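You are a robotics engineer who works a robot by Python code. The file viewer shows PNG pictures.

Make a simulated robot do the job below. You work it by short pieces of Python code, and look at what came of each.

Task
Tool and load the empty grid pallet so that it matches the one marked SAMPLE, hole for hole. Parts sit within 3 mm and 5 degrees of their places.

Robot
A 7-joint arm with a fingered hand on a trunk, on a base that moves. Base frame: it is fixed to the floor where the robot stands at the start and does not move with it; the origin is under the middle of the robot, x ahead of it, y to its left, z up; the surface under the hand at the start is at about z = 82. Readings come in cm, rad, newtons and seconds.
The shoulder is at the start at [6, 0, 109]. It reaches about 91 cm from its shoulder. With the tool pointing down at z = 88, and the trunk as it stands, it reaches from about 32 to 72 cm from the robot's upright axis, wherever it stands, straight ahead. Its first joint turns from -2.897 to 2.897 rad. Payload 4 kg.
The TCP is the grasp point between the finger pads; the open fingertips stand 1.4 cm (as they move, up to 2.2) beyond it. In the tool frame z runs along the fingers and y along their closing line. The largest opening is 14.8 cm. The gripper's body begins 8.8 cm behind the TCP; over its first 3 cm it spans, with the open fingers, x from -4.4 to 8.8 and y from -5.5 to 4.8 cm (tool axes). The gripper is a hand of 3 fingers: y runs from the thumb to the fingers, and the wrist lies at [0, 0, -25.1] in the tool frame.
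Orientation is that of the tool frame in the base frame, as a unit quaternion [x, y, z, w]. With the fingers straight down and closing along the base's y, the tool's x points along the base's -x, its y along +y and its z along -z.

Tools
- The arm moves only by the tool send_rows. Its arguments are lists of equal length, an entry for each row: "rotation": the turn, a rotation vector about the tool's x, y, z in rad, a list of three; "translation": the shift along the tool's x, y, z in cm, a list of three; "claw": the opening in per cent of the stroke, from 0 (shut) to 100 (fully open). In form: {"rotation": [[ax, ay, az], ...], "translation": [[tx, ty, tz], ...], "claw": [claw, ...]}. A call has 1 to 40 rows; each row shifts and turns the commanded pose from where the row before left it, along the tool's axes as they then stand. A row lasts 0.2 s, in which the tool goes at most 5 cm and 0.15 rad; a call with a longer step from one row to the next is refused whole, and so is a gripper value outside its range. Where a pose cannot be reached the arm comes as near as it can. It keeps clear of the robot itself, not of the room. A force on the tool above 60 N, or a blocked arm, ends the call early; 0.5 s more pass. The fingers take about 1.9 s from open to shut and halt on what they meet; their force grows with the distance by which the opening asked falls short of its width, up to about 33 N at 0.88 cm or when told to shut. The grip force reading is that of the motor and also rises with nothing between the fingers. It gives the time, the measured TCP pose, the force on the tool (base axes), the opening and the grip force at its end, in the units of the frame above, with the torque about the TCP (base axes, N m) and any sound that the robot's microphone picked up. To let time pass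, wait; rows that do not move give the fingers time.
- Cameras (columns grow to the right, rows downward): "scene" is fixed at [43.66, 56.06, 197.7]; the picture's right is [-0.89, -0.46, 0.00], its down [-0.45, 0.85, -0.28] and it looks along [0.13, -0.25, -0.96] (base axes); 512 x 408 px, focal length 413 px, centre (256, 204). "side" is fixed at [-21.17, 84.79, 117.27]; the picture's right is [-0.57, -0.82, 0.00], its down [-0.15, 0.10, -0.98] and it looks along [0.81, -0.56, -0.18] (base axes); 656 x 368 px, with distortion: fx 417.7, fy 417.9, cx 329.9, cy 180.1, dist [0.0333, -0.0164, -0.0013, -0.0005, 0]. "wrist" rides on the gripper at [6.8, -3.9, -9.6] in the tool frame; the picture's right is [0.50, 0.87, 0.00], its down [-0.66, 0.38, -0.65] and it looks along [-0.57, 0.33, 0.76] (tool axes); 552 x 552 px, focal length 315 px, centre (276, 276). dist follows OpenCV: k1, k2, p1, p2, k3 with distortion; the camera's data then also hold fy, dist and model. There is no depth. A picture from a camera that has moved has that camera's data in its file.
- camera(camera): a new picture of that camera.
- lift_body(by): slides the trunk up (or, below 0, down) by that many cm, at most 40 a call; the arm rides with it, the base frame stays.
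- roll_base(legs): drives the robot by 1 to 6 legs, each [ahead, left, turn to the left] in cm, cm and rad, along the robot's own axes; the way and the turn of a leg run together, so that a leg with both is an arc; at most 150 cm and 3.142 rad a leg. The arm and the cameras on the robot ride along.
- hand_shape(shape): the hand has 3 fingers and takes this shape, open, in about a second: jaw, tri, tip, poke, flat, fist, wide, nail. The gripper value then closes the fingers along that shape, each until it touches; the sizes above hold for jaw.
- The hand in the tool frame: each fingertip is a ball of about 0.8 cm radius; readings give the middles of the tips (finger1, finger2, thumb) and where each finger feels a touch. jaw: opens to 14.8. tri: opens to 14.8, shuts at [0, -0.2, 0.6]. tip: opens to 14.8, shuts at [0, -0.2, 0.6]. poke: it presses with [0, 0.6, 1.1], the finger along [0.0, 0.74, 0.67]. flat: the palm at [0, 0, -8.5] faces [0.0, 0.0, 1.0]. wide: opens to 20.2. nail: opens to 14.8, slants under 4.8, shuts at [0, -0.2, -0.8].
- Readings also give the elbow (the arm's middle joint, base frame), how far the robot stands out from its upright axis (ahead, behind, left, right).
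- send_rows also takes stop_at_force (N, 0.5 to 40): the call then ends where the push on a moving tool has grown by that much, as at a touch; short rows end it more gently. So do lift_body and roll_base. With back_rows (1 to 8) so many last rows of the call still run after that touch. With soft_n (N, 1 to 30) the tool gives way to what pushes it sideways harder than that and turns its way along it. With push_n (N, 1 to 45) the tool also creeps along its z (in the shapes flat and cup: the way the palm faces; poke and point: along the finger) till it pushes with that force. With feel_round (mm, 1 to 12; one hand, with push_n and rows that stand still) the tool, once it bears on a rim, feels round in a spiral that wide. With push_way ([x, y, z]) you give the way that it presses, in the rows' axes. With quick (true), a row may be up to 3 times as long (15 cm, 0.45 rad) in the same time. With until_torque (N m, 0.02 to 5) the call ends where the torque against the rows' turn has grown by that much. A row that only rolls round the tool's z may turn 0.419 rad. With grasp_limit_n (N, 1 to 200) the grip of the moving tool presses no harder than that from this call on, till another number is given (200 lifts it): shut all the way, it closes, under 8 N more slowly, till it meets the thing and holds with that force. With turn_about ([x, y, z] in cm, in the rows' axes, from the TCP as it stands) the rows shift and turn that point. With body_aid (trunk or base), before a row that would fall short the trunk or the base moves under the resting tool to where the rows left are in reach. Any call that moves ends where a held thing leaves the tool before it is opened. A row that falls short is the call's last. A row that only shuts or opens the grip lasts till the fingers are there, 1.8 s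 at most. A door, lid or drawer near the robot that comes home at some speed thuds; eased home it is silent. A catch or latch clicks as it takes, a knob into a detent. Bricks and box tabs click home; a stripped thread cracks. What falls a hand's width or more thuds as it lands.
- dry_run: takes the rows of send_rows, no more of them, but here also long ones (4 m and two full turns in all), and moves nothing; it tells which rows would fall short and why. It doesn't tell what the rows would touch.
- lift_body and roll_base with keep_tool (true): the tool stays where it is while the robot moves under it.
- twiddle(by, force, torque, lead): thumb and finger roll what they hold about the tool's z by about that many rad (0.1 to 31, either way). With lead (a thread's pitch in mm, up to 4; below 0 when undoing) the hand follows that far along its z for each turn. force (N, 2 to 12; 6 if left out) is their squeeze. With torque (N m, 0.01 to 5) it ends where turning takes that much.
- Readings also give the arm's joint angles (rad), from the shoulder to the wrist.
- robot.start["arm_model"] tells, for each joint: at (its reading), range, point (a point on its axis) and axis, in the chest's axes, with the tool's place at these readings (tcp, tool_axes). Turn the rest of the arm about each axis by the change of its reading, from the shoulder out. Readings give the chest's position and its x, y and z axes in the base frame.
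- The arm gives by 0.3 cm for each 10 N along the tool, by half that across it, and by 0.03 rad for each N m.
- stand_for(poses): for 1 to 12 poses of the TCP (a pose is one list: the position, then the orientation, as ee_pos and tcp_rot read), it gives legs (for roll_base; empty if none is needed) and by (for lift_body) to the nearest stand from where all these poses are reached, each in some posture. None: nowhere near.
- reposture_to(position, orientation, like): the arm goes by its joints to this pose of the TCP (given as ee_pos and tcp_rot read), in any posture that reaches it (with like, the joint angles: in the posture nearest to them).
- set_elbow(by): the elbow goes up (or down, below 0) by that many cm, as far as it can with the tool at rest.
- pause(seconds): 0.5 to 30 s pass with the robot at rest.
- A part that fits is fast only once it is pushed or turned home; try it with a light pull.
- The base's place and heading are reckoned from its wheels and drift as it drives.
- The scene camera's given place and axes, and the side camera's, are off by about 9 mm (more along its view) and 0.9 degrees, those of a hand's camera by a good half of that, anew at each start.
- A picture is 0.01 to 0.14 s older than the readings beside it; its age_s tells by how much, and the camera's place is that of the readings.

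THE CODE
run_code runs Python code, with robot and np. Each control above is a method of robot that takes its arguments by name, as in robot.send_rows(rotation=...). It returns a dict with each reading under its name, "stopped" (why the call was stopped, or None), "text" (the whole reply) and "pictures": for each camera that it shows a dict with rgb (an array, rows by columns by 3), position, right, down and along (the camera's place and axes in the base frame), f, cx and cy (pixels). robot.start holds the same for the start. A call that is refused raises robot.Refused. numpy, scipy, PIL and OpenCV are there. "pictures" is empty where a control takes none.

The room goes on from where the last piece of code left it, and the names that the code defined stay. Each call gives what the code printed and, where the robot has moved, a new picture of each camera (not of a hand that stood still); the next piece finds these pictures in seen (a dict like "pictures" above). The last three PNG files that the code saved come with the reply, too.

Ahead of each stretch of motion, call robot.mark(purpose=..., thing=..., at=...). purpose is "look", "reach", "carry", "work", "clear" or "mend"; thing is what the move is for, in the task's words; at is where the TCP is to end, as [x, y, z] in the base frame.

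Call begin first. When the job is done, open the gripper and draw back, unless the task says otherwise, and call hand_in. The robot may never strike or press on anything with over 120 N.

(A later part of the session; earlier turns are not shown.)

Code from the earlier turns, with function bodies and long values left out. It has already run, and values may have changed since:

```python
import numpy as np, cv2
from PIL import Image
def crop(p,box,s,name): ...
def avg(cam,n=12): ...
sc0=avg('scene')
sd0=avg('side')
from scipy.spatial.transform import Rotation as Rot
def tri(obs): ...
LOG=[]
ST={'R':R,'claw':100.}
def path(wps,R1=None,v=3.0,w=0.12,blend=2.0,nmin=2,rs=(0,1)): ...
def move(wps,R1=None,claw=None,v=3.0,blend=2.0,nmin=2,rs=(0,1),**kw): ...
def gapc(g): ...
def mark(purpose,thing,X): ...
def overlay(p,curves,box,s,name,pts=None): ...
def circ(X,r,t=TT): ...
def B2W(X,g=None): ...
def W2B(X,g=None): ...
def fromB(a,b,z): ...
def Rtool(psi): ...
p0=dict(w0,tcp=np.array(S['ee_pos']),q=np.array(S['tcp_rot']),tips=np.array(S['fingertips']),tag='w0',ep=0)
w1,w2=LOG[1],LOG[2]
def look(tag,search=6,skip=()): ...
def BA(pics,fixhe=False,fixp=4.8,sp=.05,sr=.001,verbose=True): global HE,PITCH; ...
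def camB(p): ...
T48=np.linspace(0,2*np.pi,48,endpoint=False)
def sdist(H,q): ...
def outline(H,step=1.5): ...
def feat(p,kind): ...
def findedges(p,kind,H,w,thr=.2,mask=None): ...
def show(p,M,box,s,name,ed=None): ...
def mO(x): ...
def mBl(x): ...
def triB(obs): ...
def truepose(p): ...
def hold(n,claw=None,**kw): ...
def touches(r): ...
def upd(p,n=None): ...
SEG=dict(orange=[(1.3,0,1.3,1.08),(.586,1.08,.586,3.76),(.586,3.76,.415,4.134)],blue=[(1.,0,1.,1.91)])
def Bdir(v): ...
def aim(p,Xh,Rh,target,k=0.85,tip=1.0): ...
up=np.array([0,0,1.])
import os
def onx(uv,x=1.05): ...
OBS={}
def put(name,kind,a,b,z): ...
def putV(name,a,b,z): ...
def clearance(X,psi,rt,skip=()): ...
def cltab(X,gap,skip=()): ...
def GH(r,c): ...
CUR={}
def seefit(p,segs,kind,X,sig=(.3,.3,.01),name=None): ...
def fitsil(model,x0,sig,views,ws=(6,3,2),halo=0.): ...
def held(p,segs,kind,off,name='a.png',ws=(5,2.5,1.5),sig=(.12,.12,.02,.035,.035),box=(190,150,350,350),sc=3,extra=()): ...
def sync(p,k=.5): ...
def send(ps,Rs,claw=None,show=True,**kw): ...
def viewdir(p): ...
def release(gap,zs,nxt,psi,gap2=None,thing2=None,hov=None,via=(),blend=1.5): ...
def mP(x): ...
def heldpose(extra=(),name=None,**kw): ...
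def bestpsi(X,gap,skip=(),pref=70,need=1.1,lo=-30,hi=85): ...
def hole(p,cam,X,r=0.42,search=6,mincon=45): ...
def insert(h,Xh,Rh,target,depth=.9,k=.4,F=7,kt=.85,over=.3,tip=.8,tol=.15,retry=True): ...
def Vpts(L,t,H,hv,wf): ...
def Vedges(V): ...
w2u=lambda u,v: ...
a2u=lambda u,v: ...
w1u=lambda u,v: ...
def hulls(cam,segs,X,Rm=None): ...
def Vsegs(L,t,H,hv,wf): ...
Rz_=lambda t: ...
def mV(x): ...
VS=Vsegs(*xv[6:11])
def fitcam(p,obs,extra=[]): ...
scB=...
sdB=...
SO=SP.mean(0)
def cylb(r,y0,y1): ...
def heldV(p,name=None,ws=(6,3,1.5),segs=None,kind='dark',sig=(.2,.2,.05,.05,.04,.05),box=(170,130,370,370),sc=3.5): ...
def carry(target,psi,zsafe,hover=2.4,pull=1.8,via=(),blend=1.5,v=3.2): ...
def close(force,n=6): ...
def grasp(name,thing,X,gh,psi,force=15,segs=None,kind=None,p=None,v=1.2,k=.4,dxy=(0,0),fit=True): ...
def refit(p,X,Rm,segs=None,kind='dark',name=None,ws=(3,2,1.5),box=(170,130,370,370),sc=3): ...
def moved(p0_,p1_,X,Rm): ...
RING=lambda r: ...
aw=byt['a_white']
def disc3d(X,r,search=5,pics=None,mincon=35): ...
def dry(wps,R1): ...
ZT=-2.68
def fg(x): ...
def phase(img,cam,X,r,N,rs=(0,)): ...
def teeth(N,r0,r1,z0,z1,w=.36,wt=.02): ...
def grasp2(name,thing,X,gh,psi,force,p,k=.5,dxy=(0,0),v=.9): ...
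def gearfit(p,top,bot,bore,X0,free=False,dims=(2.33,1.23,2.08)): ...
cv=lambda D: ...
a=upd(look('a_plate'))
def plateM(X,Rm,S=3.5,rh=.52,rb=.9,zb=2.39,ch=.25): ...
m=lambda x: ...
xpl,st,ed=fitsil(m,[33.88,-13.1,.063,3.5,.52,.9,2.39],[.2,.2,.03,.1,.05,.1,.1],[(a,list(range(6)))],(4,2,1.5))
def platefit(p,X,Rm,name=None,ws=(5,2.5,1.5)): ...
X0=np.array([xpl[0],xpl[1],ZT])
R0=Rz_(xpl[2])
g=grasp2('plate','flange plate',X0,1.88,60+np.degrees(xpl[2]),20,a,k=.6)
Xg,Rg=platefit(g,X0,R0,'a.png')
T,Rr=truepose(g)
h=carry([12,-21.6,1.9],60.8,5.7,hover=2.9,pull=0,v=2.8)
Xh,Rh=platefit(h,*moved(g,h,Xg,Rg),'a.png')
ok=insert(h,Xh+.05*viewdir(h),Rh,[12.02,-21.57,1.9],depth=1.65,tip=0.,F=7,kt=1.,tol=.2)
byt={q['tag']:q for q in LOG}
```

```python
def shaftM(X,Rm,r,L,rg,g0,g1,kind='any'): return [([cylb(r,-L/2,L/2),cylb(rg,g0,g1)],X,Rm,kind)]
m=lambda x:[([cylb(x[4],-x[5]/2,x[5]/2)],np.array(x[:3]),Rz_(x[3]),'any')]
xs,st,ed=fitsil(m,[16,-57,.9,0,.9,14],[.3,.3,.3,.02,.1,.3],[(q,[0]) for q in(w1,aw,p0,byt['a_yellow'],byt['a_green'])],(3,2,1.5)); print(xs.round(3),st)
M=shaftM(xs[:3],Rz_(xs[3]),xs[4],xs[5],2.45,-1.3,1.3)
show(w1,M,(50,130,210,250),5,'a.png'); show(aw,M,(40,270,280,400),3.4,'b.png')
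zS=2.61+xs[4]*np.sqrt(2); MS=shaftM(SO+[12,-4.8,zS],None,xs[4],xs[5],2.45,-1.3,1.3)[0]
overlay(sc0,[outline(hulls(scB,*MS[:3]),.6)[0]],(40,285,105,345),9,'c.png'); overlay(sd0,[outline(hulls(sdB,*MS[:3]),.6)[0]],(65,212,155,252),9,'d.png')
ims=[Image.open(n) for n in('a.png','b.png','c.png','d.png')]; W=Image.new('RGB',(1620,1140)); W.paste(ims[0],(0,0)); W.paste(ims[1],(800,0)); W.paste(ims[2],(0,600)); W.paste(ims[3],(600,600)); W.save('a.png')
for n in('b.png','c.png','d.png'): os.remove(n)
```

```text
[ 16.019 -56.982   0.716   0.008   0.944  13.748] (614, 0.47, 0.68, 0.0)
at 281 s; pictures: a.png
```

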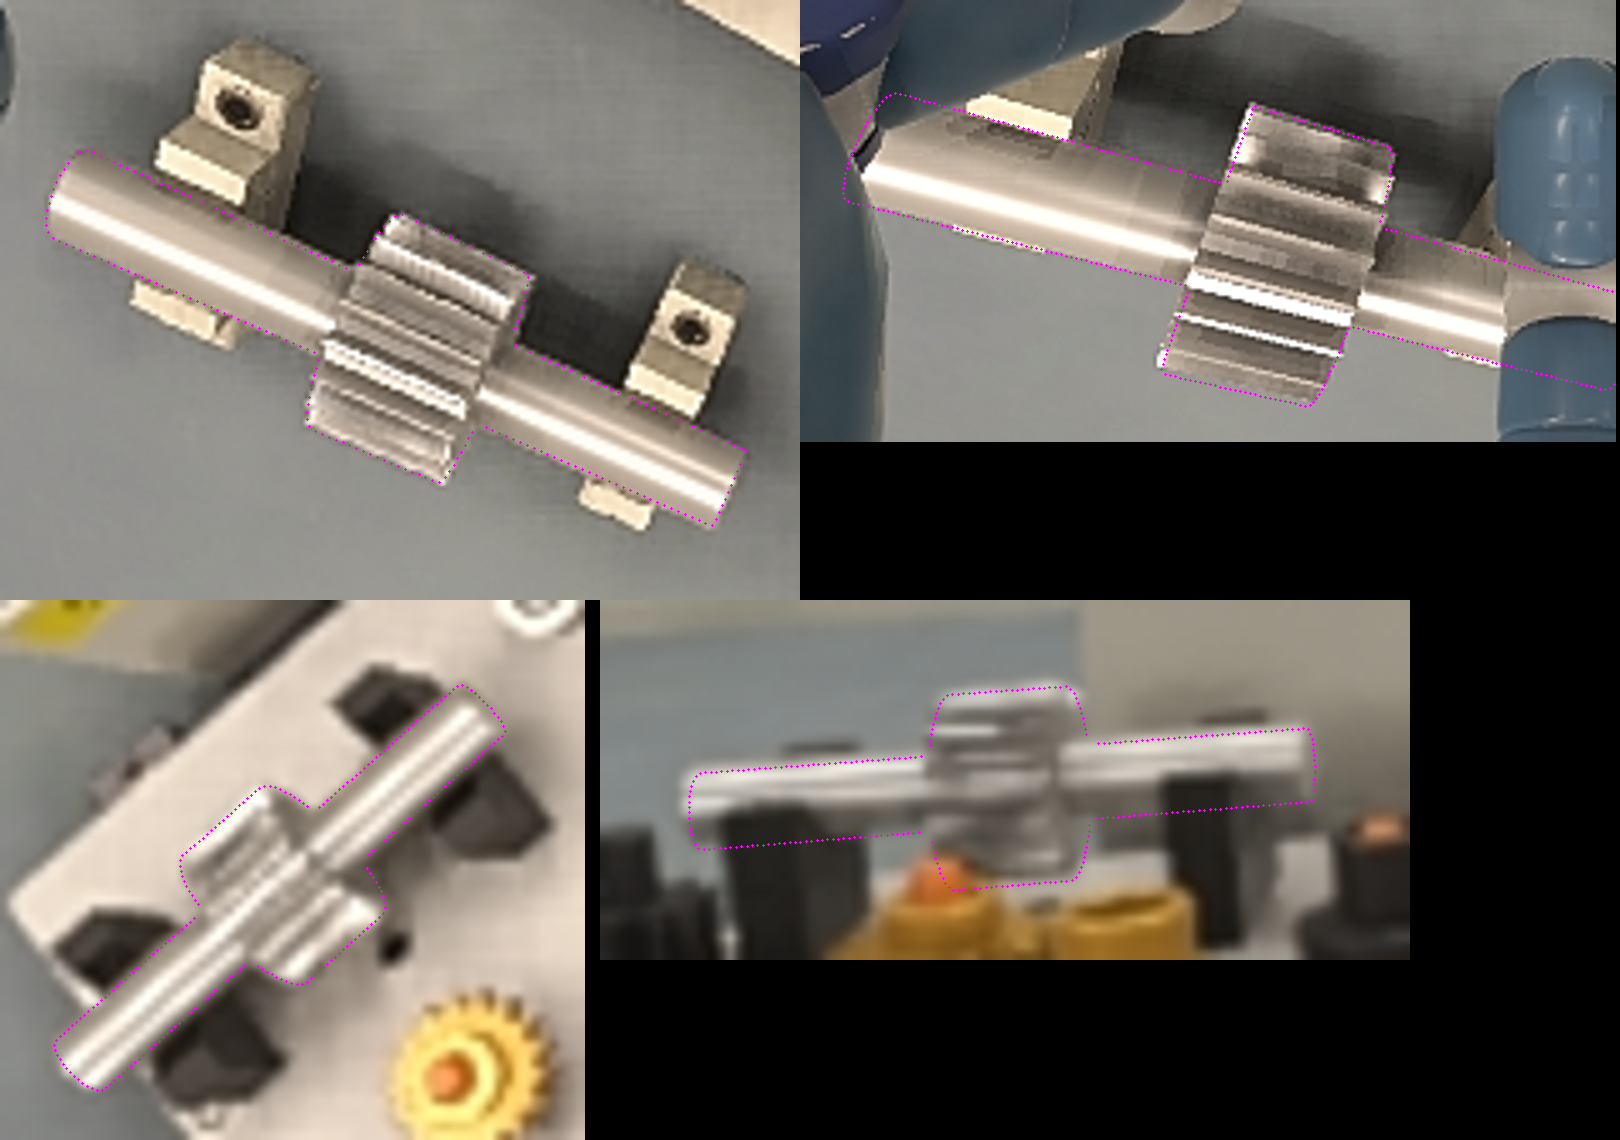

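```python
OBS['plate']=[(12+i,-21.6+j,1.2,2.8) for i in(-2.4,0,2.4) for j in(-2.4,0,2.4)]+[(12,-21.6,1.65,4.4)]
release(3.7,7.8,(16.22,-56.98,5.8),-60,gap2=6.3,thing2='gear shaft')
a=upd(look('a_shaft')); print(ST['R']['fingertips'])
def shaftfit(p,X,Rm,name=None,ws=(5,2.5,1.5),sig=(.2,.2,.1,.02,.001,.03),box=(60,80,480,400),sc=2.2):
    m=lambda x:[([cylb(.94,-6.87,6.87),cylb(2.42,-1.3,1.3)],X+x[:3],Rot.from_rotvec(x[3:]).as_matrix()@Rm,'any')]
    x,st,ed=fitsil(m,np.zeros(6),sig,[(p,[0])],ws,halo=.1); M=m(x)
    if name: show(p,M,box,sc,name,ed[0])
    print('centre',M[0][1].round(2),'rot',np.degrees(Rot.from_matrix(M[0][2]).as_rotvec()).round(1),st); return M[0][1],M[0][2]
Xa,Ra=shaftfit(a,xs[:3],Rz_(xs[3]),'a.png',sig=(.2,.2,.03,.002,.001,.01))
```

```text
None [12.15, -21.55, 4.46] [-0.1, -1.2, 0.0] [-0.01, -0.02, 0.01] 3.71 0.0 
None [16.44, -56.88, 5.9] [0.7, 0.2, -0.3] [0.02, -0.01, 0.0] 6.16 0.1 
a_shaft n 0 rms None TCP [ 16.35 -56.91   5.9 ] cmd [ 16.22 -56.98   5.8 ] tilt [ 0.18 -0.28] psi -60.16 d [0. 0. 0.]
[[3.34, 1.96, 0.59], [-3.45, 2.04, 0.62], [-0.01, -3.9, 0.67]]
centre [ 16.01 -56.93   0.65] rot [-0.  -0.   2.5] (199, 0.48, 0.69, -0.13)
at 288 s; pictures: scene, wrist, side, a.png
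```

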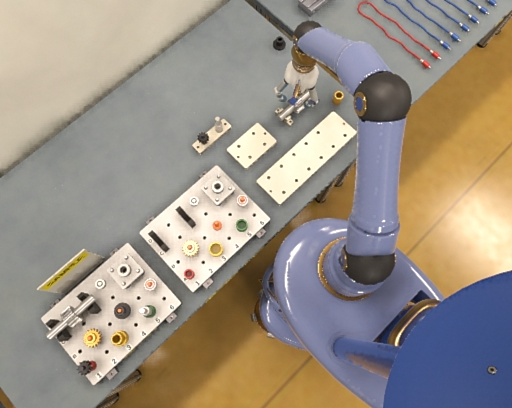

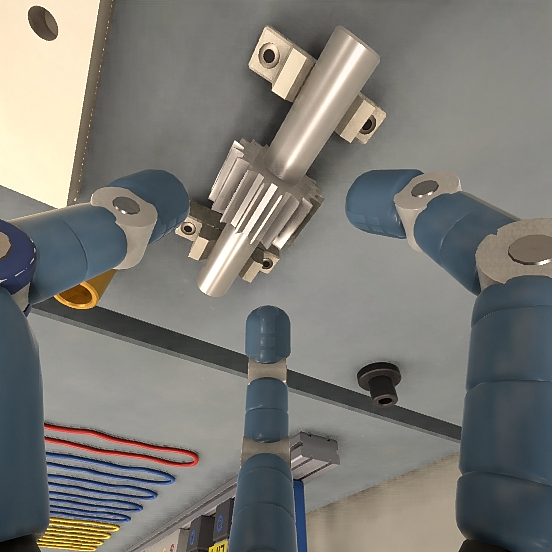

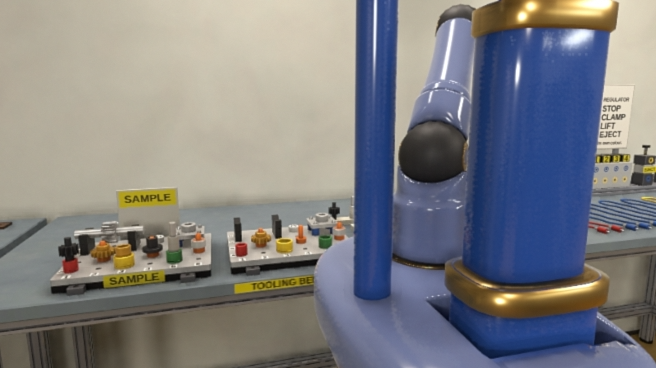

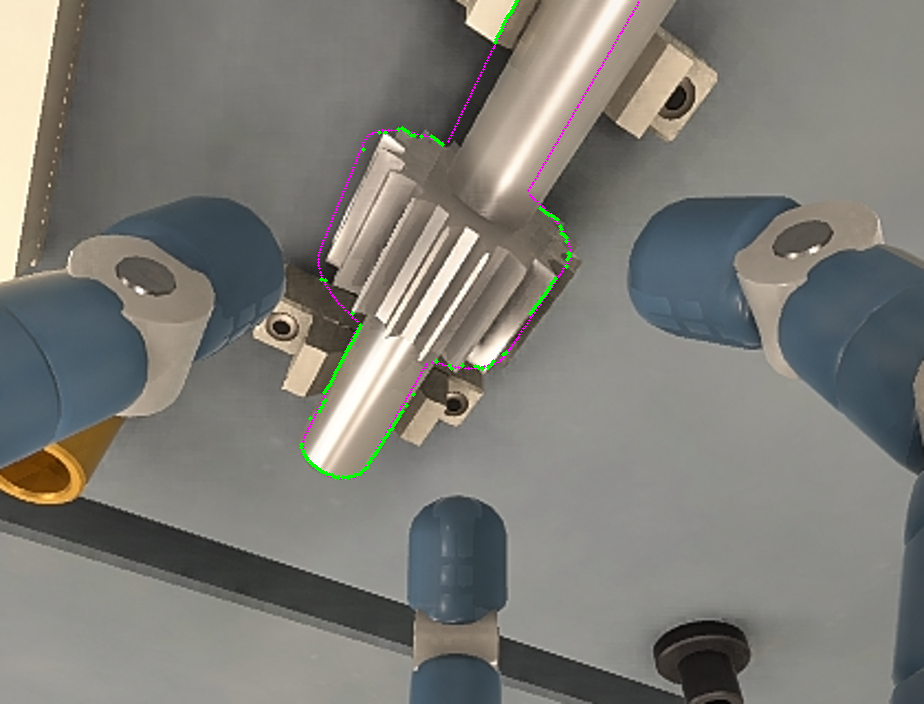

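```python
def shaftfit(p,X,Rm,name=None,ws=(4,2.5,1.5),sig=(.2,.2,.1,.02,.001,.03),box=(140,0,460,330),sc=2.5,starts=((0,0,0),)):
    m=lambda x:[([cylb(.94,-6.87,6.87)],X+x[:3],Rot.from_rotvec(x[3:]).as_matrix()@Rm,'any')]
    best=None
    for s in starts:
        x,st,ed=fitsil(m,np.r_[s[0],s[1],0,0,0,s[2]],sig,[(p,[0])],ws,halo=.1)
        if best is None or st[0]*st[2]>best[1][0]*best[1][2]: best=(x,st,ed)
    x,st,ed=best; M=m(x)
    if name: show(p,M,box,sc,name,ed[0])
    print('centre',M[0][1].round(2),'rot',np.degrees(Rot.from_matrix(M[0][2]).as_rotvec()).round(1),st); return M[0][1],M[0][2]
STS=[(i,j,k) for i in(-.1,.1,.3) for j in(-.2,0,.2) for k in(-.015,0,.015)]
Xa,Ra=shaftfit(a,xs[:3],np.eye(3),'a.png',sig=(.2,.2,.03,.002,.001,.01),starts=STS)
```

```text
centre [ 16.23 -56.86   0.71] rot [ 0.4 -0.   0.1] (351, 0.23, 0.96, 0.74)
at 288 s; pictures: a.png
```

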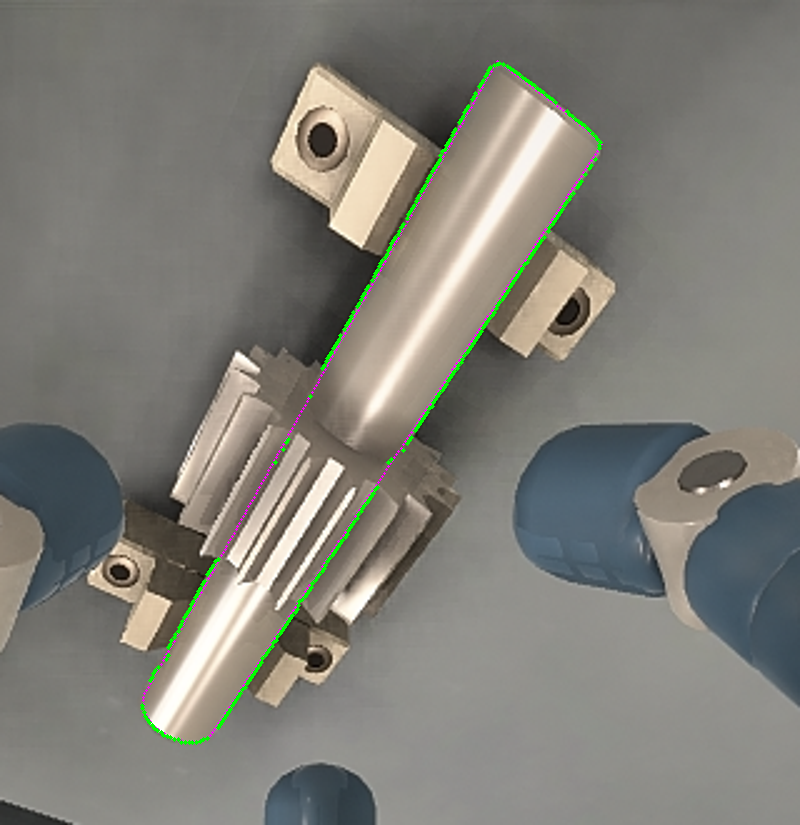

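```python
g=grasp2('shaft','gear shaft',[16.2,-56.9,.72],-.08,-60,28,a,k=.5,dxy=(.2,0),v=1.)
if g:
    r=hold(3,0); print(r['fingertips'],touches(r)); g=upd(look('g2_shaft')); CUR['g']=g
    Xg,Rg=shaftfit(g,np.array([16.2,-56.9,.72]),np.eye(3),'a.png',sig=(.2,.2,.1,.02,.001,.02),starts=STS,box=(100,0,480,400),sc=2)
```

```text
None [16.46, -56.91, 1.29] [0.8, -1.0, 1.9] [-0.01, -0.03, -0.01] 6.13 0.1 
None [16.55, -56.8, 1.12] [2.5, -0.1, -0.5] [0.01, -0.08, 0.01] 4.01 0.1 
None [16.56, -56.93, 1.17] [2.4, -0.4, -1.3] [-0.01, -0.03, -0.02] 3.81 28.0 
[[1.82, 1.35, 0.52], [-1.99, 1.27, 0.55], [-0.01, -3.05, 0.47]] {'touch': [[1.51, 1.06, 0.68], [-1.55, 1.13, 0.54], [0.01, -2.75, 0.42]]}
g_shaft n 0 rms None TCP [ 16.48 -56.89   1.13] cmd [ 16.4  -56.9    1.24] tilt [ 0.18 -0.18] psi -60.09 d [0. 0. 0.]
off [-0.01 -0.28  0.41]
None [16.55, -56.93, 1.17] [2.1, -0.1, 0.8] [-0.02, -0.04, -0.01] 3.81 27.5 
[[1.82, 1.35, 0.52], [-1.99, 1.27, 0.55], [-0.01, -3.05, 0.47]] {'touch': [[1.52, 1.08, 0.68], [-1.64, 1.09, 0.63], [-0.01, -2.67, 0.47]]}
g2_shaft n 0 rms None TCP [ 16.47 -56.9    1.14] cmd [ 16.42 -56.9    1.21] tilt [ 0.19 -0.26] psi -60.09 d [0. 0. 0.]
centre [ 16.12 -56.89   0.84] rot [2.2 0.  0.5] (403, 0.14, 0.96, 0.27)
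at 293 s; pictures: scene, wrist, side, a.png
```

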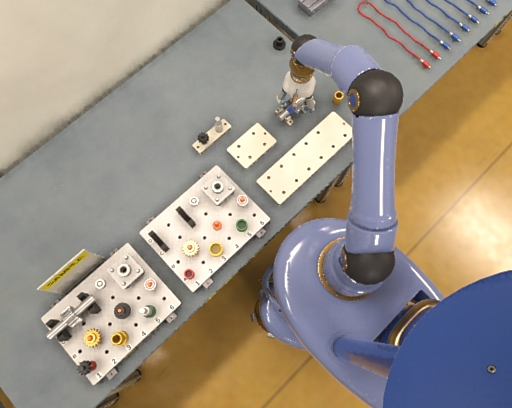

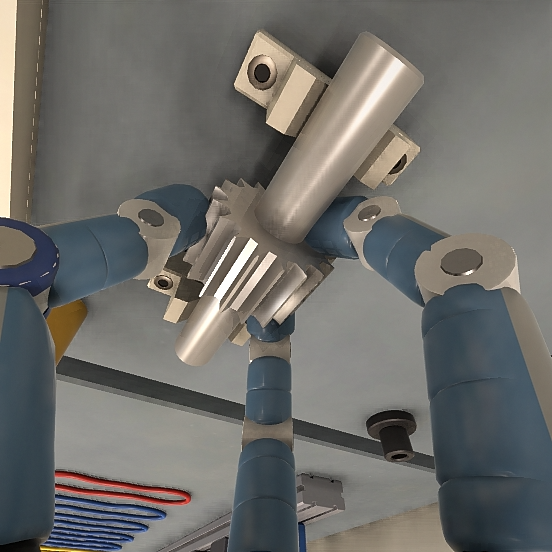

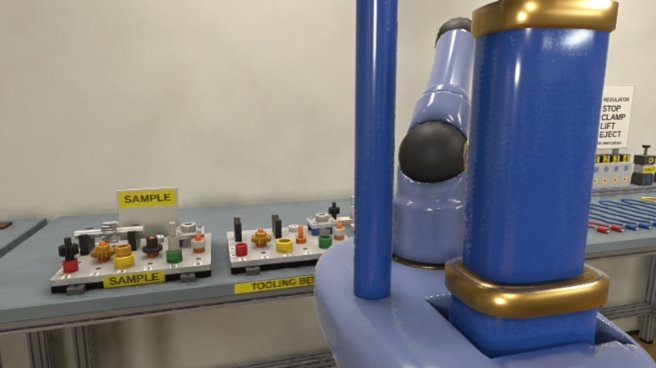

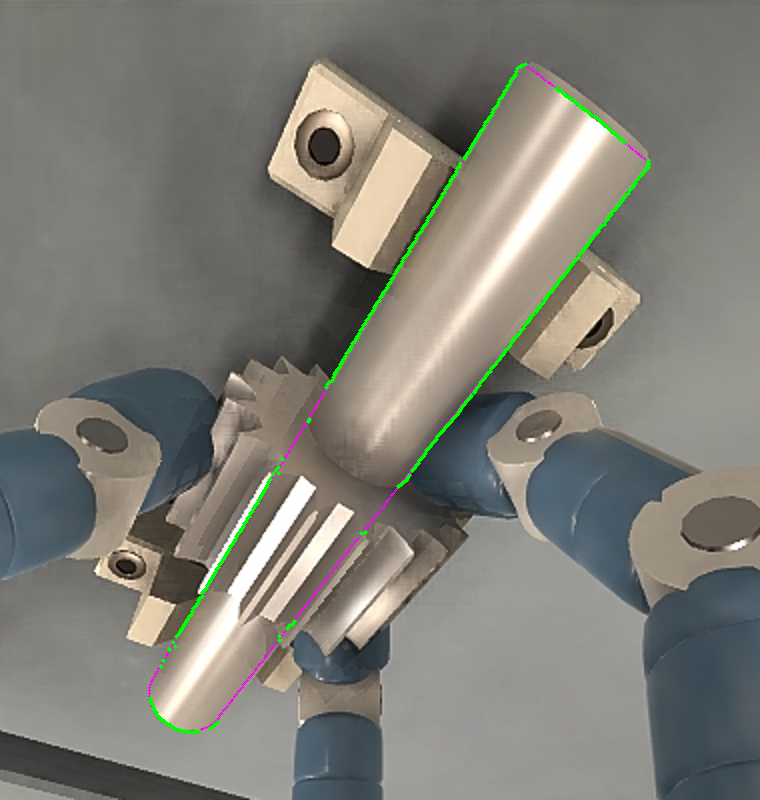

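```python
T,Rr=truepose(g); CUR['off']=Rr.inv().apply(B2W(Xg)-T)
mark('carry','gear shaft',B2W([12.35,-4.8,4.25]))
r=move([ST['cp']+up*2.0],v=.9,stop_at_force=20); print(r['fingertips'],touches(r))
q=upd(look('l_shaft')); Xl,Rl=shaftfit(q,*moved(g,q,Xg,Rg),sig=(.2,.2,.2,.03,.001,.03),ws=(6,3,1.5))
if not r['stopped'] and Xl[2]>2.2 and np.degrees(Rot.from_matrix(Rl).magnitude())<6:
    h=carry([12,-4.8,3.95],-60,8.2,hover=2.2,pull=0,v=2.6)
    Xh,Rh=shaftfit(h,*moved(q,h,Xl,Rl),'a.png',sig=(.2,.2,.2,.03,.001,.03),ws=(5,3,1.5),box=(100,0,480,400),sc=2)
```

```text
None [16.31, -56.86, 3.13] [-0.8, -0.7, -5.7] [0.04, 0.0, 0.01] 3.81 28.2 
[[1.82, 1.35, 0.52], [-1.99, 1.27, 0.55], [-0.01, -3.05, 0.47]] {'touch': [[1.5, 1.05, 0.61], [-1.58, 1.11, 0.56], [0.05, -2.7, 0.36]]}
l_shaft n 0 rms None TCP [ 16.27 -56.87   3.19] cmd [ 16.42 -56.9    3.21] tilt [-0.16  0.16] psi -60.08 d [0. 0. 0.]
centre [ 15.88 -56.8    2.96] rot [1.8 0.4 0.4] (407, 0.17, 0.95, 0.29)
None [12.17, -4.79, 6.31] [0.1, -0.4, -7.5] [-0.01, -0.03, 0.05] 3.78 28.2 
h_shaft n 2 rms 0.03 TCP [12.09 -4.75  6.3 ] cmd [12.35 -4.81  6.44] tilt [-0.12  0.09] psi -60.06 d [-0.04 -0.03 -0.01]
centre [11.74 -4.66  5.98] rot [1.9 0.3 0.8] (452, 0.21, 0.94, 0.36)
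at 301 s; pictures: scene, wrist, side, a.png
```

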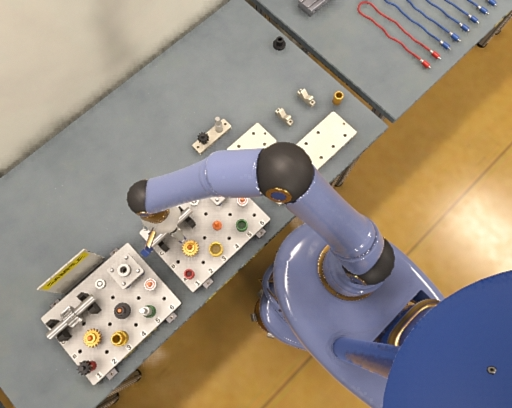

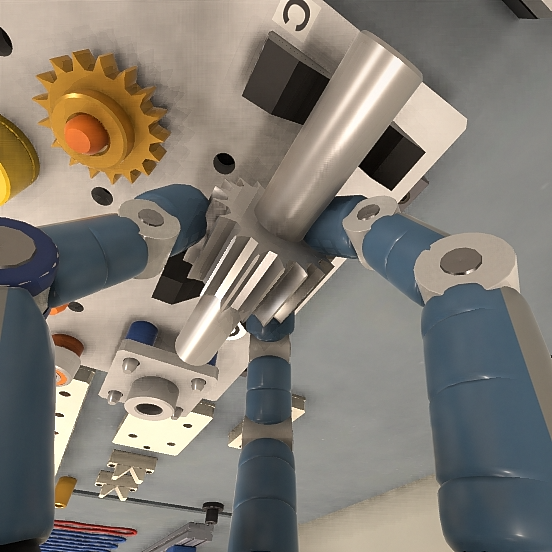

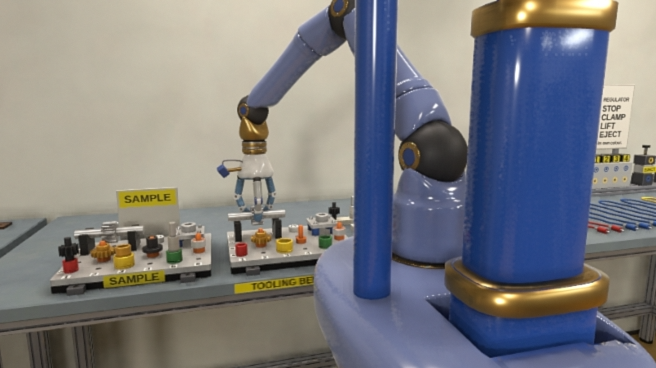

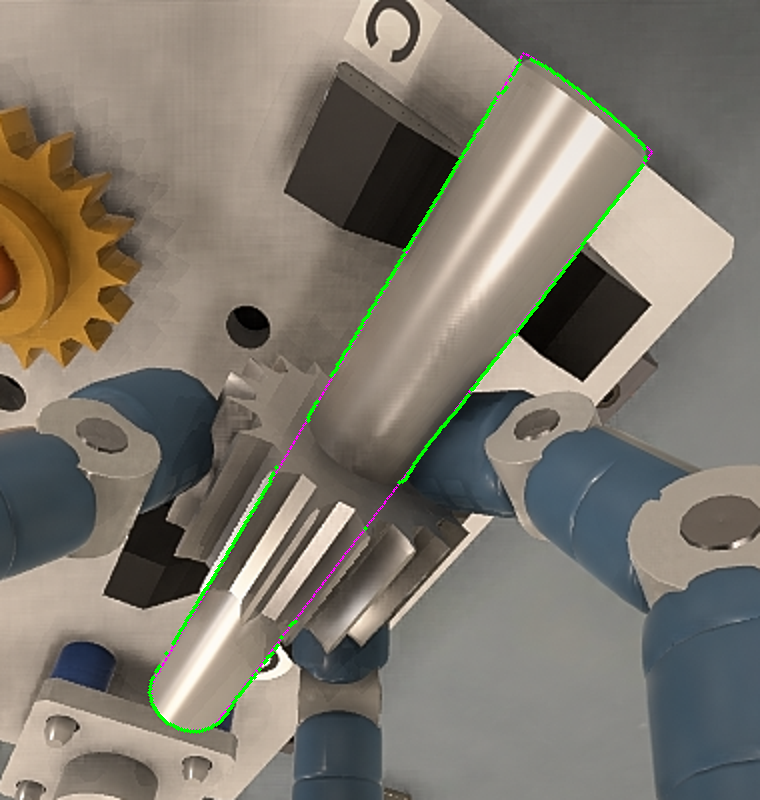

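```python
def shM(X,Rm,r,L,c): return [([cylb(r,-L/2+c,L/2-c),cylb(r-c,-L/2,L/2)],X,Rm,'any')]
m=lambda x:shM(np.array(x[:3]),Rz_(x[3]),*x[4:7])
x,st,ed=fitsil(m,[16.15,-56.88,.8,0,.96,13.9,.1],[.2,.2,.2,.005,.05,.2,.03],[(a,[0]),(w1,[0]),(p0,[0])],(3,2,1.5),halo=.1); print(x.round(3),st); SHD=x[4:7]
m=lambda x:shM(Xh+x[:3],Rot.from_rotvec(x[3:]).as_matrix()@Rh,*SHD)
x,st,ed=fitsil(m,np.zeros(6),[.2,.2,.2,.03,.001,.03],[(h,[0])],(3,2,1.5),halo=.1); X2,R2=m(x)[0][1:3]; print(X2.round(2),np.degrees(Rot.from_matrix(R2).as_rotvec()).round(1),st)
gb=[q for q in LOG if q['tag']=='h_shaft'][0]
print('brass gear',phase(feat(h,'yellow'),camB(h),[4.84,-4.81,2.33],2.15,17))
Xp_,Rp_=platefit(h,np.array([12,-21.55,2.]),np.eye(3),ws=(3,2,1.5))
```

```text
[ 16.339 -57.078   0.215  -0.      1.02   14.256   0.086] (669, 0.17, 0.87, -0.03)
[11.9  -4.88  5.47] [0.3 0.3 0.3] (466, 0.17, 0.93, -0.07)
brass gear (16.9, 0.78, 17)
base [ 12.03 -21.54   2.11] rot [-0.1 -0.1 -0.4] (233, 0.19, 0.88, 0.1) [127, 39, 18, 20, 11, 18]
at 301 s; pictures: none, as the robot has not moved
```

```python
Xh=.8*X2+.2*Xh; Tg,Rg_=aim(h,Xh,R2,[12,-4.8,4.02],1.,0.); sync(h,.5); print(W2B(Tg).round(2))
r=move([Tg+up*.8],Rg_,v=.6,nmin=3)
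q=upd(look('p_shaft')); sync(q,.45)
r=move([Tg+up*.6,Tg-up*.7],v=.3,blend=.1,stop_at_force=8); i=upd(look('i_shaft')); print(r['fingertips'],touches(r))
Xm,Rm_=moved(h,i,X2,R2); m=lambda x:shM(Xm+x[:3],Rot.from_rotvec(x[3:]).as_matrix()@Rm_,*SHD)
x,st,ed=fitsil(m,np.zeros(6),[.2,.2,.2,.03,.001,.03],[(i,[0])],(4,2,1.5),halo=.1); X3,R3=m(x)[0][1:3]; print(X3.round(2),np.degrees(Rot.from_matrix(R3).as_rotvec()).round(1),st)
```

```text
[12.22 -4.71  4.75]
None [12.29, -4.67, 5.41] [0.4, 0.0, -6.8] [0.01, 0.0, 0.02] 3.81 28.2 
p_shaft n 2 rms 0.15 TCP [12.16 -4.76  5.38] cmd [12.22 -4.71  5.55] tilt [ 0.24 -0.38] psi -60.18 d [-0.11 -0.06 -0.06]
stopped in row 6: the force on the tool changed by as much a [12.37, -4.71, 4.56] [1.9, -0.2, -4.1] [-0.01, -0.03, 0.0] 3.83 27.7 
i_shaft n 0 rms None TCP [12.23 -4.75  4.61] cmd [12.22 -4.71  4.56] tilt [ 0.22 -0.27] psi -60.18 d [0. 0. 0.]
[[1.79, 1.18, 0.55], [-1.86, 1.2, 0.6], [-0.01, -3.05, 0.47]] {'touch': [[1.52, 1.0, 0.6], [-1.69, 1.02, 0.6], [-0.04, -2.68, 0.44]]}
[12.01 -4.89  3.79] [ 0.  -0.  -0.1] (489, 0.17, 0.89, 0.12)
at 304 s; pictures: scene, wrist, side
```

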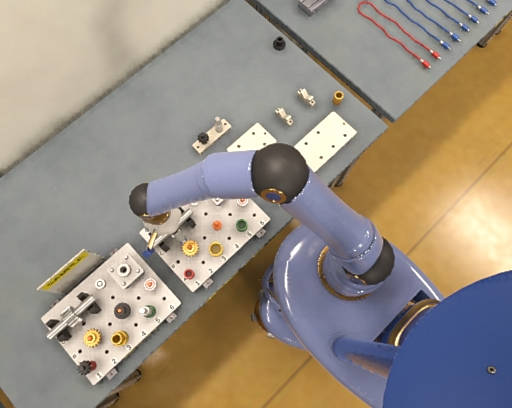

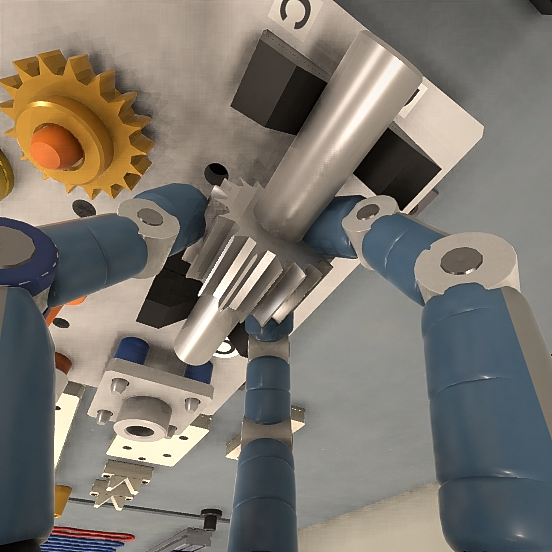

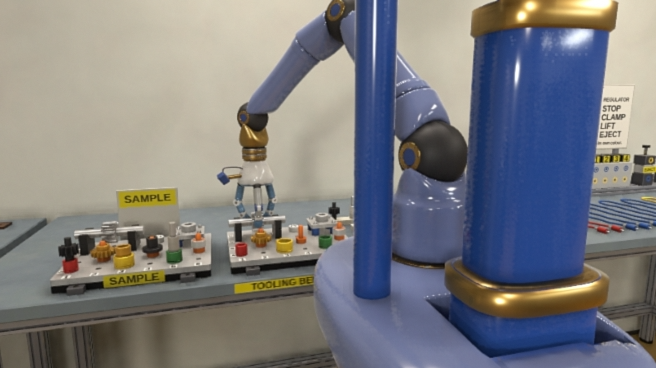

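```python
OBS['shaft']=[(12,b,1,5) for b in np.arange(-11.3,2,1)]+[(12+d,-4.8,1.5,6.4) for d in(-1,0,1)]
print(cltab(GH('A',3)+[0,0,4.0],4.0,['yellow']))
mark('clear','gear shaft',fromB(12.2,-4.75,9))
r=hold(1,gapc(5.35)); print(r['fingertips'],touches(r))
c=W2B(ST['cp']); nxt=(9.09,-68.3,4.2); mark('reach','brass bush',B2W(nxt))
ps,Rs=path([fromB(c[0]-.05,c[1],9.4),fromB(nxt[0],nxt[1],9.4),B2W(nxt)],Rtool(10),v=3.0,blend=1.2,rs=(.12,.95))
k=next(i for i,q in enumerate(ps) if W2B(q)[2]>8.8); send(ps,Rs,[gapc(5.35)]*k+[gapc(4.1)]*(len(ps)-k))
a=upd(look('a_bush'))
m=lambda x:[([(x[2],0.05,x[2],x[3])],np.array([x[0],x[1],ZT]),None,'yellow')]
xbu,st,ed=fitsil(m,[9.09,-68.3,1.38,3.67],[.3,.3,.05,.1],[(a,[0])],halo=.2); print('bush',xbu.round(2),st)
sd1=avg('side',8); sc1=avg('scene',8)
dS=lambda u,v:(sdB,(30+u/6,170+v/6)); sS=lambda u,v:(scB,(20+u/6,220+v/6))
for n,o,k in [('bush',[dS(557,455),sS(577,714)],('A',3)),('step',[dS(853,314),sS(735,545)],('A',5)),('pinion',[dS(226,406),sS(372,888)],('A',1)),('flange',[dS(731,402),sS(597,541)],('B',4)),('boss',[dS(950,322),sS(619,299)],('C',5))]:
    X,e=tri(o); print(n,(X-SO-GH(*k)).round(2),e)
crop(sd1,(35,205,365,300),4.5,'a.png')
```

```text
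{-30: 1.9, -20: 2.3, -10: 2.5, 0: 2.1, 10: 1.7, 20: 1.3, 30: 1.1, 40: 1.0, 50: 1.0, 60: 1.1, 70: 1.3, 80: 1.7, 90: 1.9}
None [12.08, -4.7, 4.83] [-0.6, 0.9, 4.4] [0.02, -0.13, -0.03] 5.78 0.0 
[[3.17, 1.82, 0.39], [-2.97, 1.86, 0.49], [0.03, -3.49, 0.6]] {'touch': [[4.54, 2.15, 0.01], [-4.39, 2.12, 0.12], None]}
None [9.18, -68.36, 4.29] [-0.5, -0.4, 0.0] [-0.03, 0.01, -0.02] 4.04 0.0 
a_bush n 0 rms None TCP [  9.17 -68.3    4.31] cmd [  9.09 -68.3    4.2 ] tilt [ 0.26 -0.38] psi 9.92 d [0. 0. 0.]
bush [  9.16 -68.31   1.36   3.67] (153, 0.13, 0.97, 0.04)
bush [0.01 0.06 4.37] [0.17, 0.12]
step [-0.09  0.04  8.56] [0.13, 0.09]
pinion [-0.04 -0.17  6.95] [1.1, 0.88]
flange [0.05 0.   4.29] [0.37, 0.3]
boss [ 2.36 -2.31  4.76] [0.14, 0.1]
at 313 s; pictures: scene, wrist, side, a.png
```

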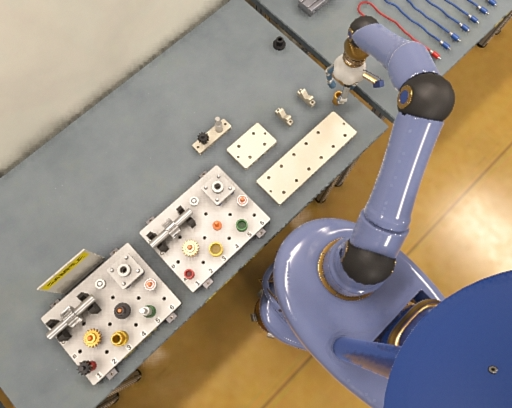

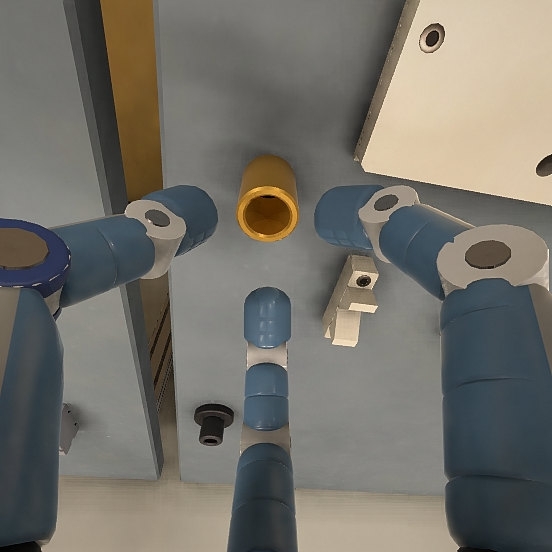

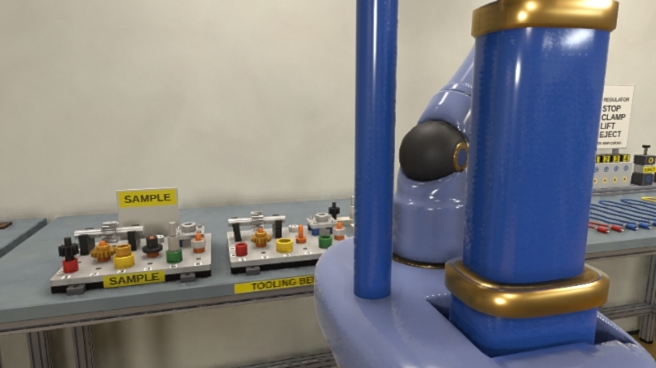

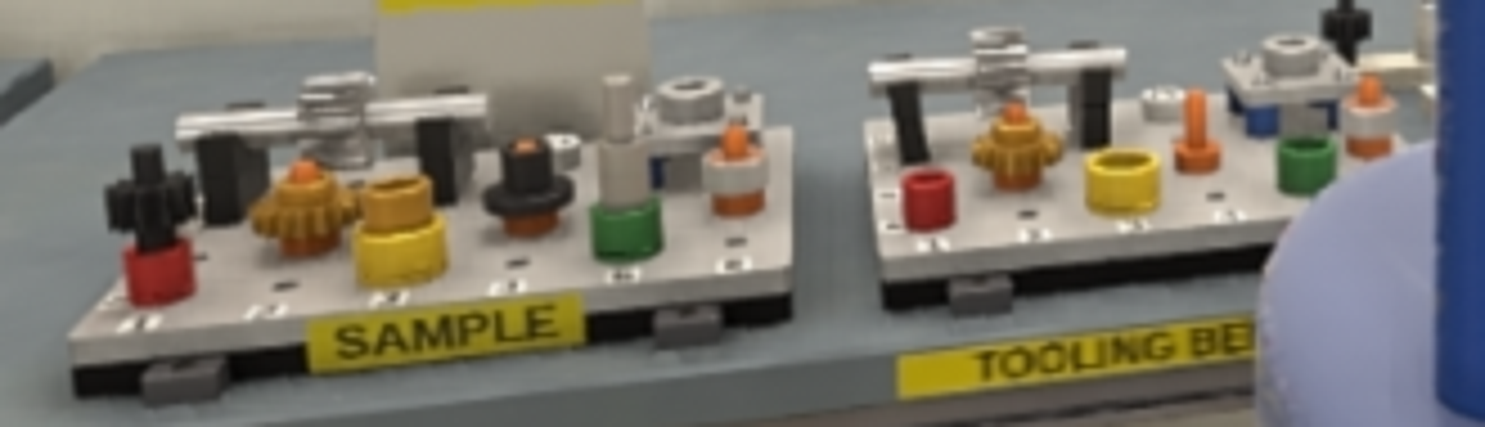

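```python
MV=[(VS,np.array([12,0,0.]),None),(VS,np.array([12,-9.6,0.]),None),([cylb(.97,-6.95,6.95),cylb(2.42,-1.3,1.3)],np.array([12,-4.8,3.97]),None)]
crop(sd1,(220,205,295,255),10,'a.png'); overlay(sd1,[outline(hulls(sdB,*m),.7)[0] for m in MV],(220,205,295,255),10,'b.png')
crop(sc1,(135,198,205,262),10.7,'c.png'); overlay(sc1,[outline(hulls(scB,*m),.7)[0] for m in MV],(135,198,205,262),10.7,'d.png')
ims=[Image.open(n) for n in('a.png','b.png','c.png','d.png')]; W=Image.new('RGB',(1500,1185)); W.paste(ims[0],(0,0)); W.paste(ims[1],(750,0)); W.paste(ims[2],(0,500)); W.paste(ims[3],(750,500)); W.save('a.png')
for n in('b.png','c.png','d.png'): os.remove(n)
```

```text
at 313 s; pictures: a.png
```

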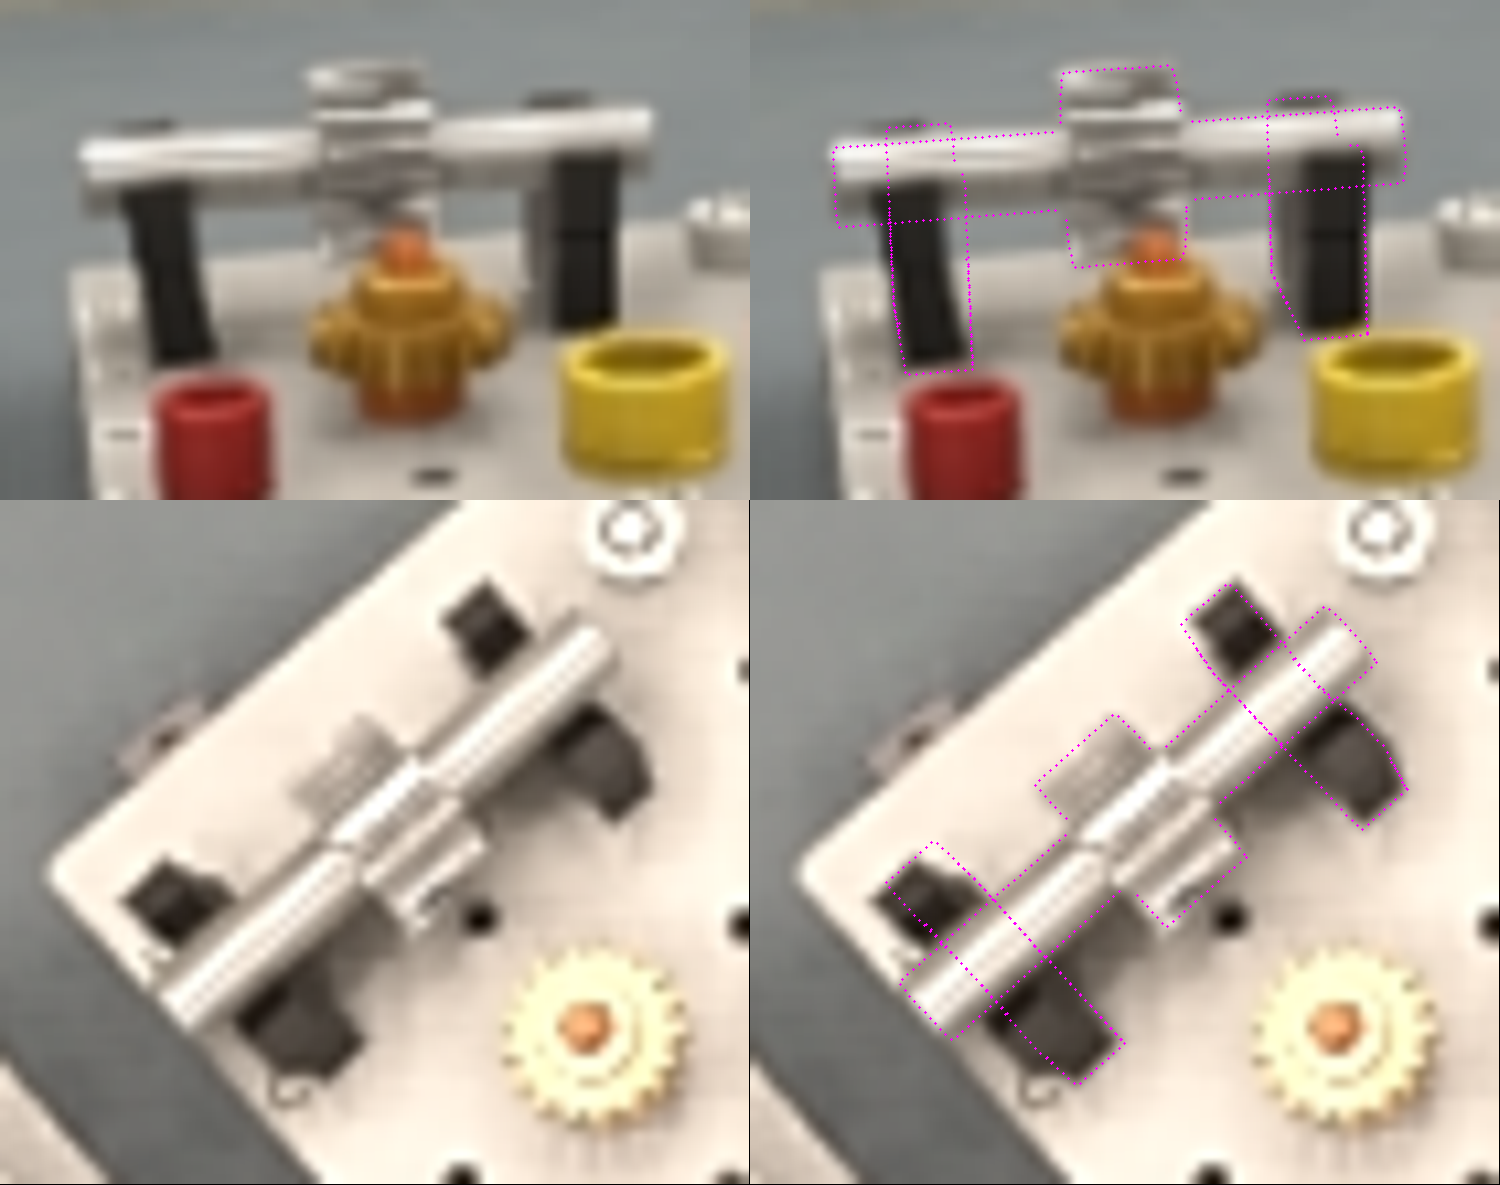

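```python
BU=[(1.36,0.05,1.36,3.67)]
g=grasp('bush','brass bush',[9.16,-68.31,ZT],2.98,10,force=15,segs=BU,kind='yellow',p=a,v=1.)
if g:
    h=carry(GH('A',3)+[0,0,.4],5,5.2,hover=3.1,pull=0,via=[(-1,-40)],blend=3)
    Xh,Rh=heldpose(name='a.png',box=(190,110,350,330))
    try: print(seefit(h,SEG['yellow'],'yellow',GH('A',3)))
    except Exception as e: print(e)
```

```text
seen at [  9.16 -68.31  -2.67] (152, 0.17, 0.99, 0.0)
None [9.22, -68.43, 1.0] [-0.1, -0.7, -0.4] [0.0, -0.02, -0.05] 4.04 0.1 
None [9.23, -68.41, 0.97] [0.1, 1.0, -0.1] [-0.01, -0.01, 0.02] 2.4 10.3 
[[1.7, 1.0, 0.59], [-1.75, 0.87, 0.55], [-0.09, -1.91, 0.46]] {'touch': [[1.18, 0.72, 0.53], [-1.22, 0.73, 0.44], [0.1, -1.37, 0.46]]}
g_bush n 0 rms None TCP [  9.17 -68.42   0.98] cmd [  9.16 -68.31   0.91] tilt [ 0.14 -0.29] psi 9.88 d [0. 0. 0.]
off [0.07 0.08 3.65]
None [-0.02, -9.68, 7.32] [-0.2, 0.9, -0.7] [-0.07, 0.0, 0.04] 2.41 15.0 
h_bush n 2 rms 0.05 TCP [-0.02 -9.71  7.28] cmd [ 0.03 -9.7   7.15] tilt [-0.02  0.25] psi 4.89 d [-0.03 -0.04 -0.04]
held shift [-0.06 -0.09 -0.  ] tilt deg [ 0.1 -0.4] (144, 0.08, 0.97, 0.37) base [  9.13 -68.4   -2.67]
held shift [-0.17 -0.09 -0.01] tilt deg [-0.6  0.7] (84, 0.14, 0.96, -0.27) base [-0.27 -9.73  3.62]
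(array([ 0.02866192, -9.62323271, -0.0055951 ]), (127, 0.21, 0.87, 0.0))
at 322 s; pictures: scene, wrist, side, a.png
```

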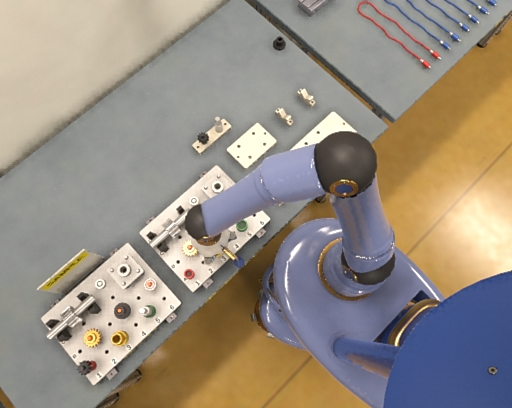

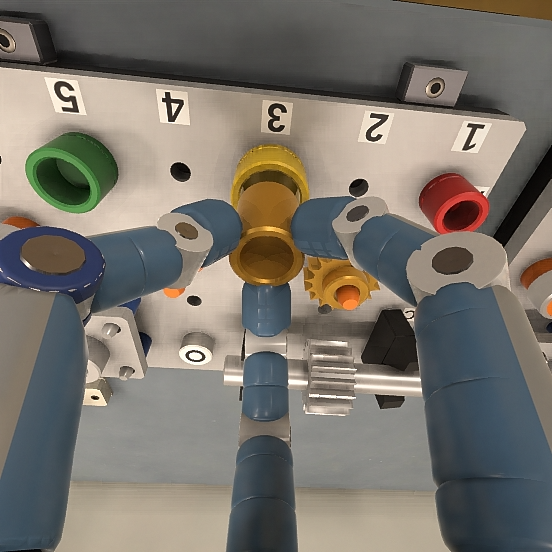

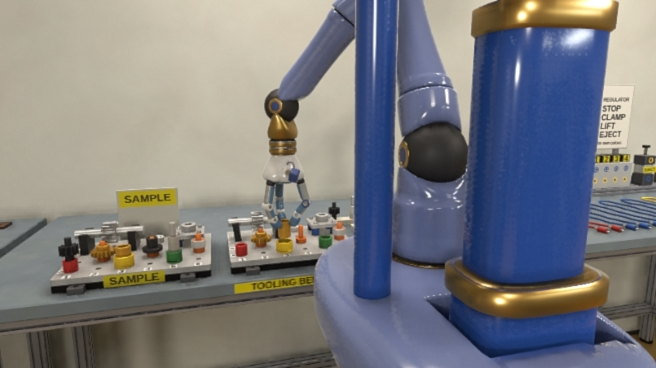

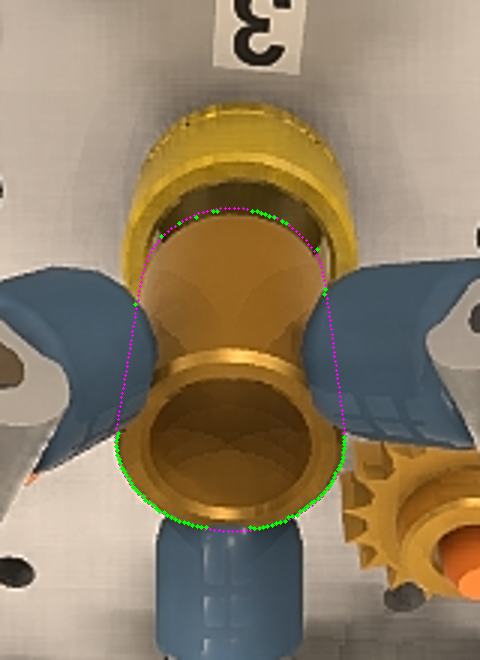

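```python
Xg_,Rg_=held(CUR['g'],BU,'any',CUR['off'],None,ws=(3,2,1.5))
Xh,Rh=held(h,BU,'any',CUR['off'],None,ws=(4,2,1.5))
Xl_,Rl_=held(h,[(1.36,3.66,1.36,3.67)],'yellow',CUR['off'],None,ws=(4,2,1.5),extra=[([(1.36,.05,1.36,.06)],'light')])
if np.linalg.norm(Xh[:2]-Xl_[:2])<.12:
    ok=insert(h,(Xh+Xl_)/2+.03*viewdir(h),Rh,[.02,-9.61,.4],depth=1.9,tip=0.,F=6,kt=.7,tol=.25); print(ok)
```

```text
held shift [-0.02 -0.09 -0.  ] tilt deg [0.1 0.7] (140, 0.14, 0.91, 0.08) base [  9.1  -68.4   -2.67]
held shift [-0.2  -0.1  -0.01] tilt deg [-0.1 -1.6] (127, 0.14, 0.94, -0.09) base [-0.17 -9.71  3.62]
held shift [-0.07 -0.07 -0.01] tilt deg [-0.8  1.9] (117, 0.26, 0.73, -0.55) base [-0.23 -9.72  3.62]
None [0.4, -9.54, 6.39] [-0.5, 0.2, -0.2] [-0.01, 0.04, 0.02] 2.41 14.7 
p_bush n 2 rms 0.02 TCP [ 0.29 -9.55  6.35] cmd [ 0.29 -9.61  6.4 ] tilt [-0.34  0.98] psi 4.92 d [-0.04 -0.04 -0.02]
stopped in row 7: the force on the tool changed by as much a [0.24, -9.53, 4.46] [-1.1, 0.9, 1.4] [0.0, 0.04, 0.01] 2.43 14.7 
i_bush n 2 rms 0.1 TCP [ 0.21 -9.64  4.46] cmd [ 0.29 -9.61  4.46] tilt [-0.54  1.34] psi 4.98 d [-0.02 -0.09 -0.  ]
over seat by 0.41 xy err [-0.08 -0.03]
False
at 325 s; pictures: scene, wrist, side
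```

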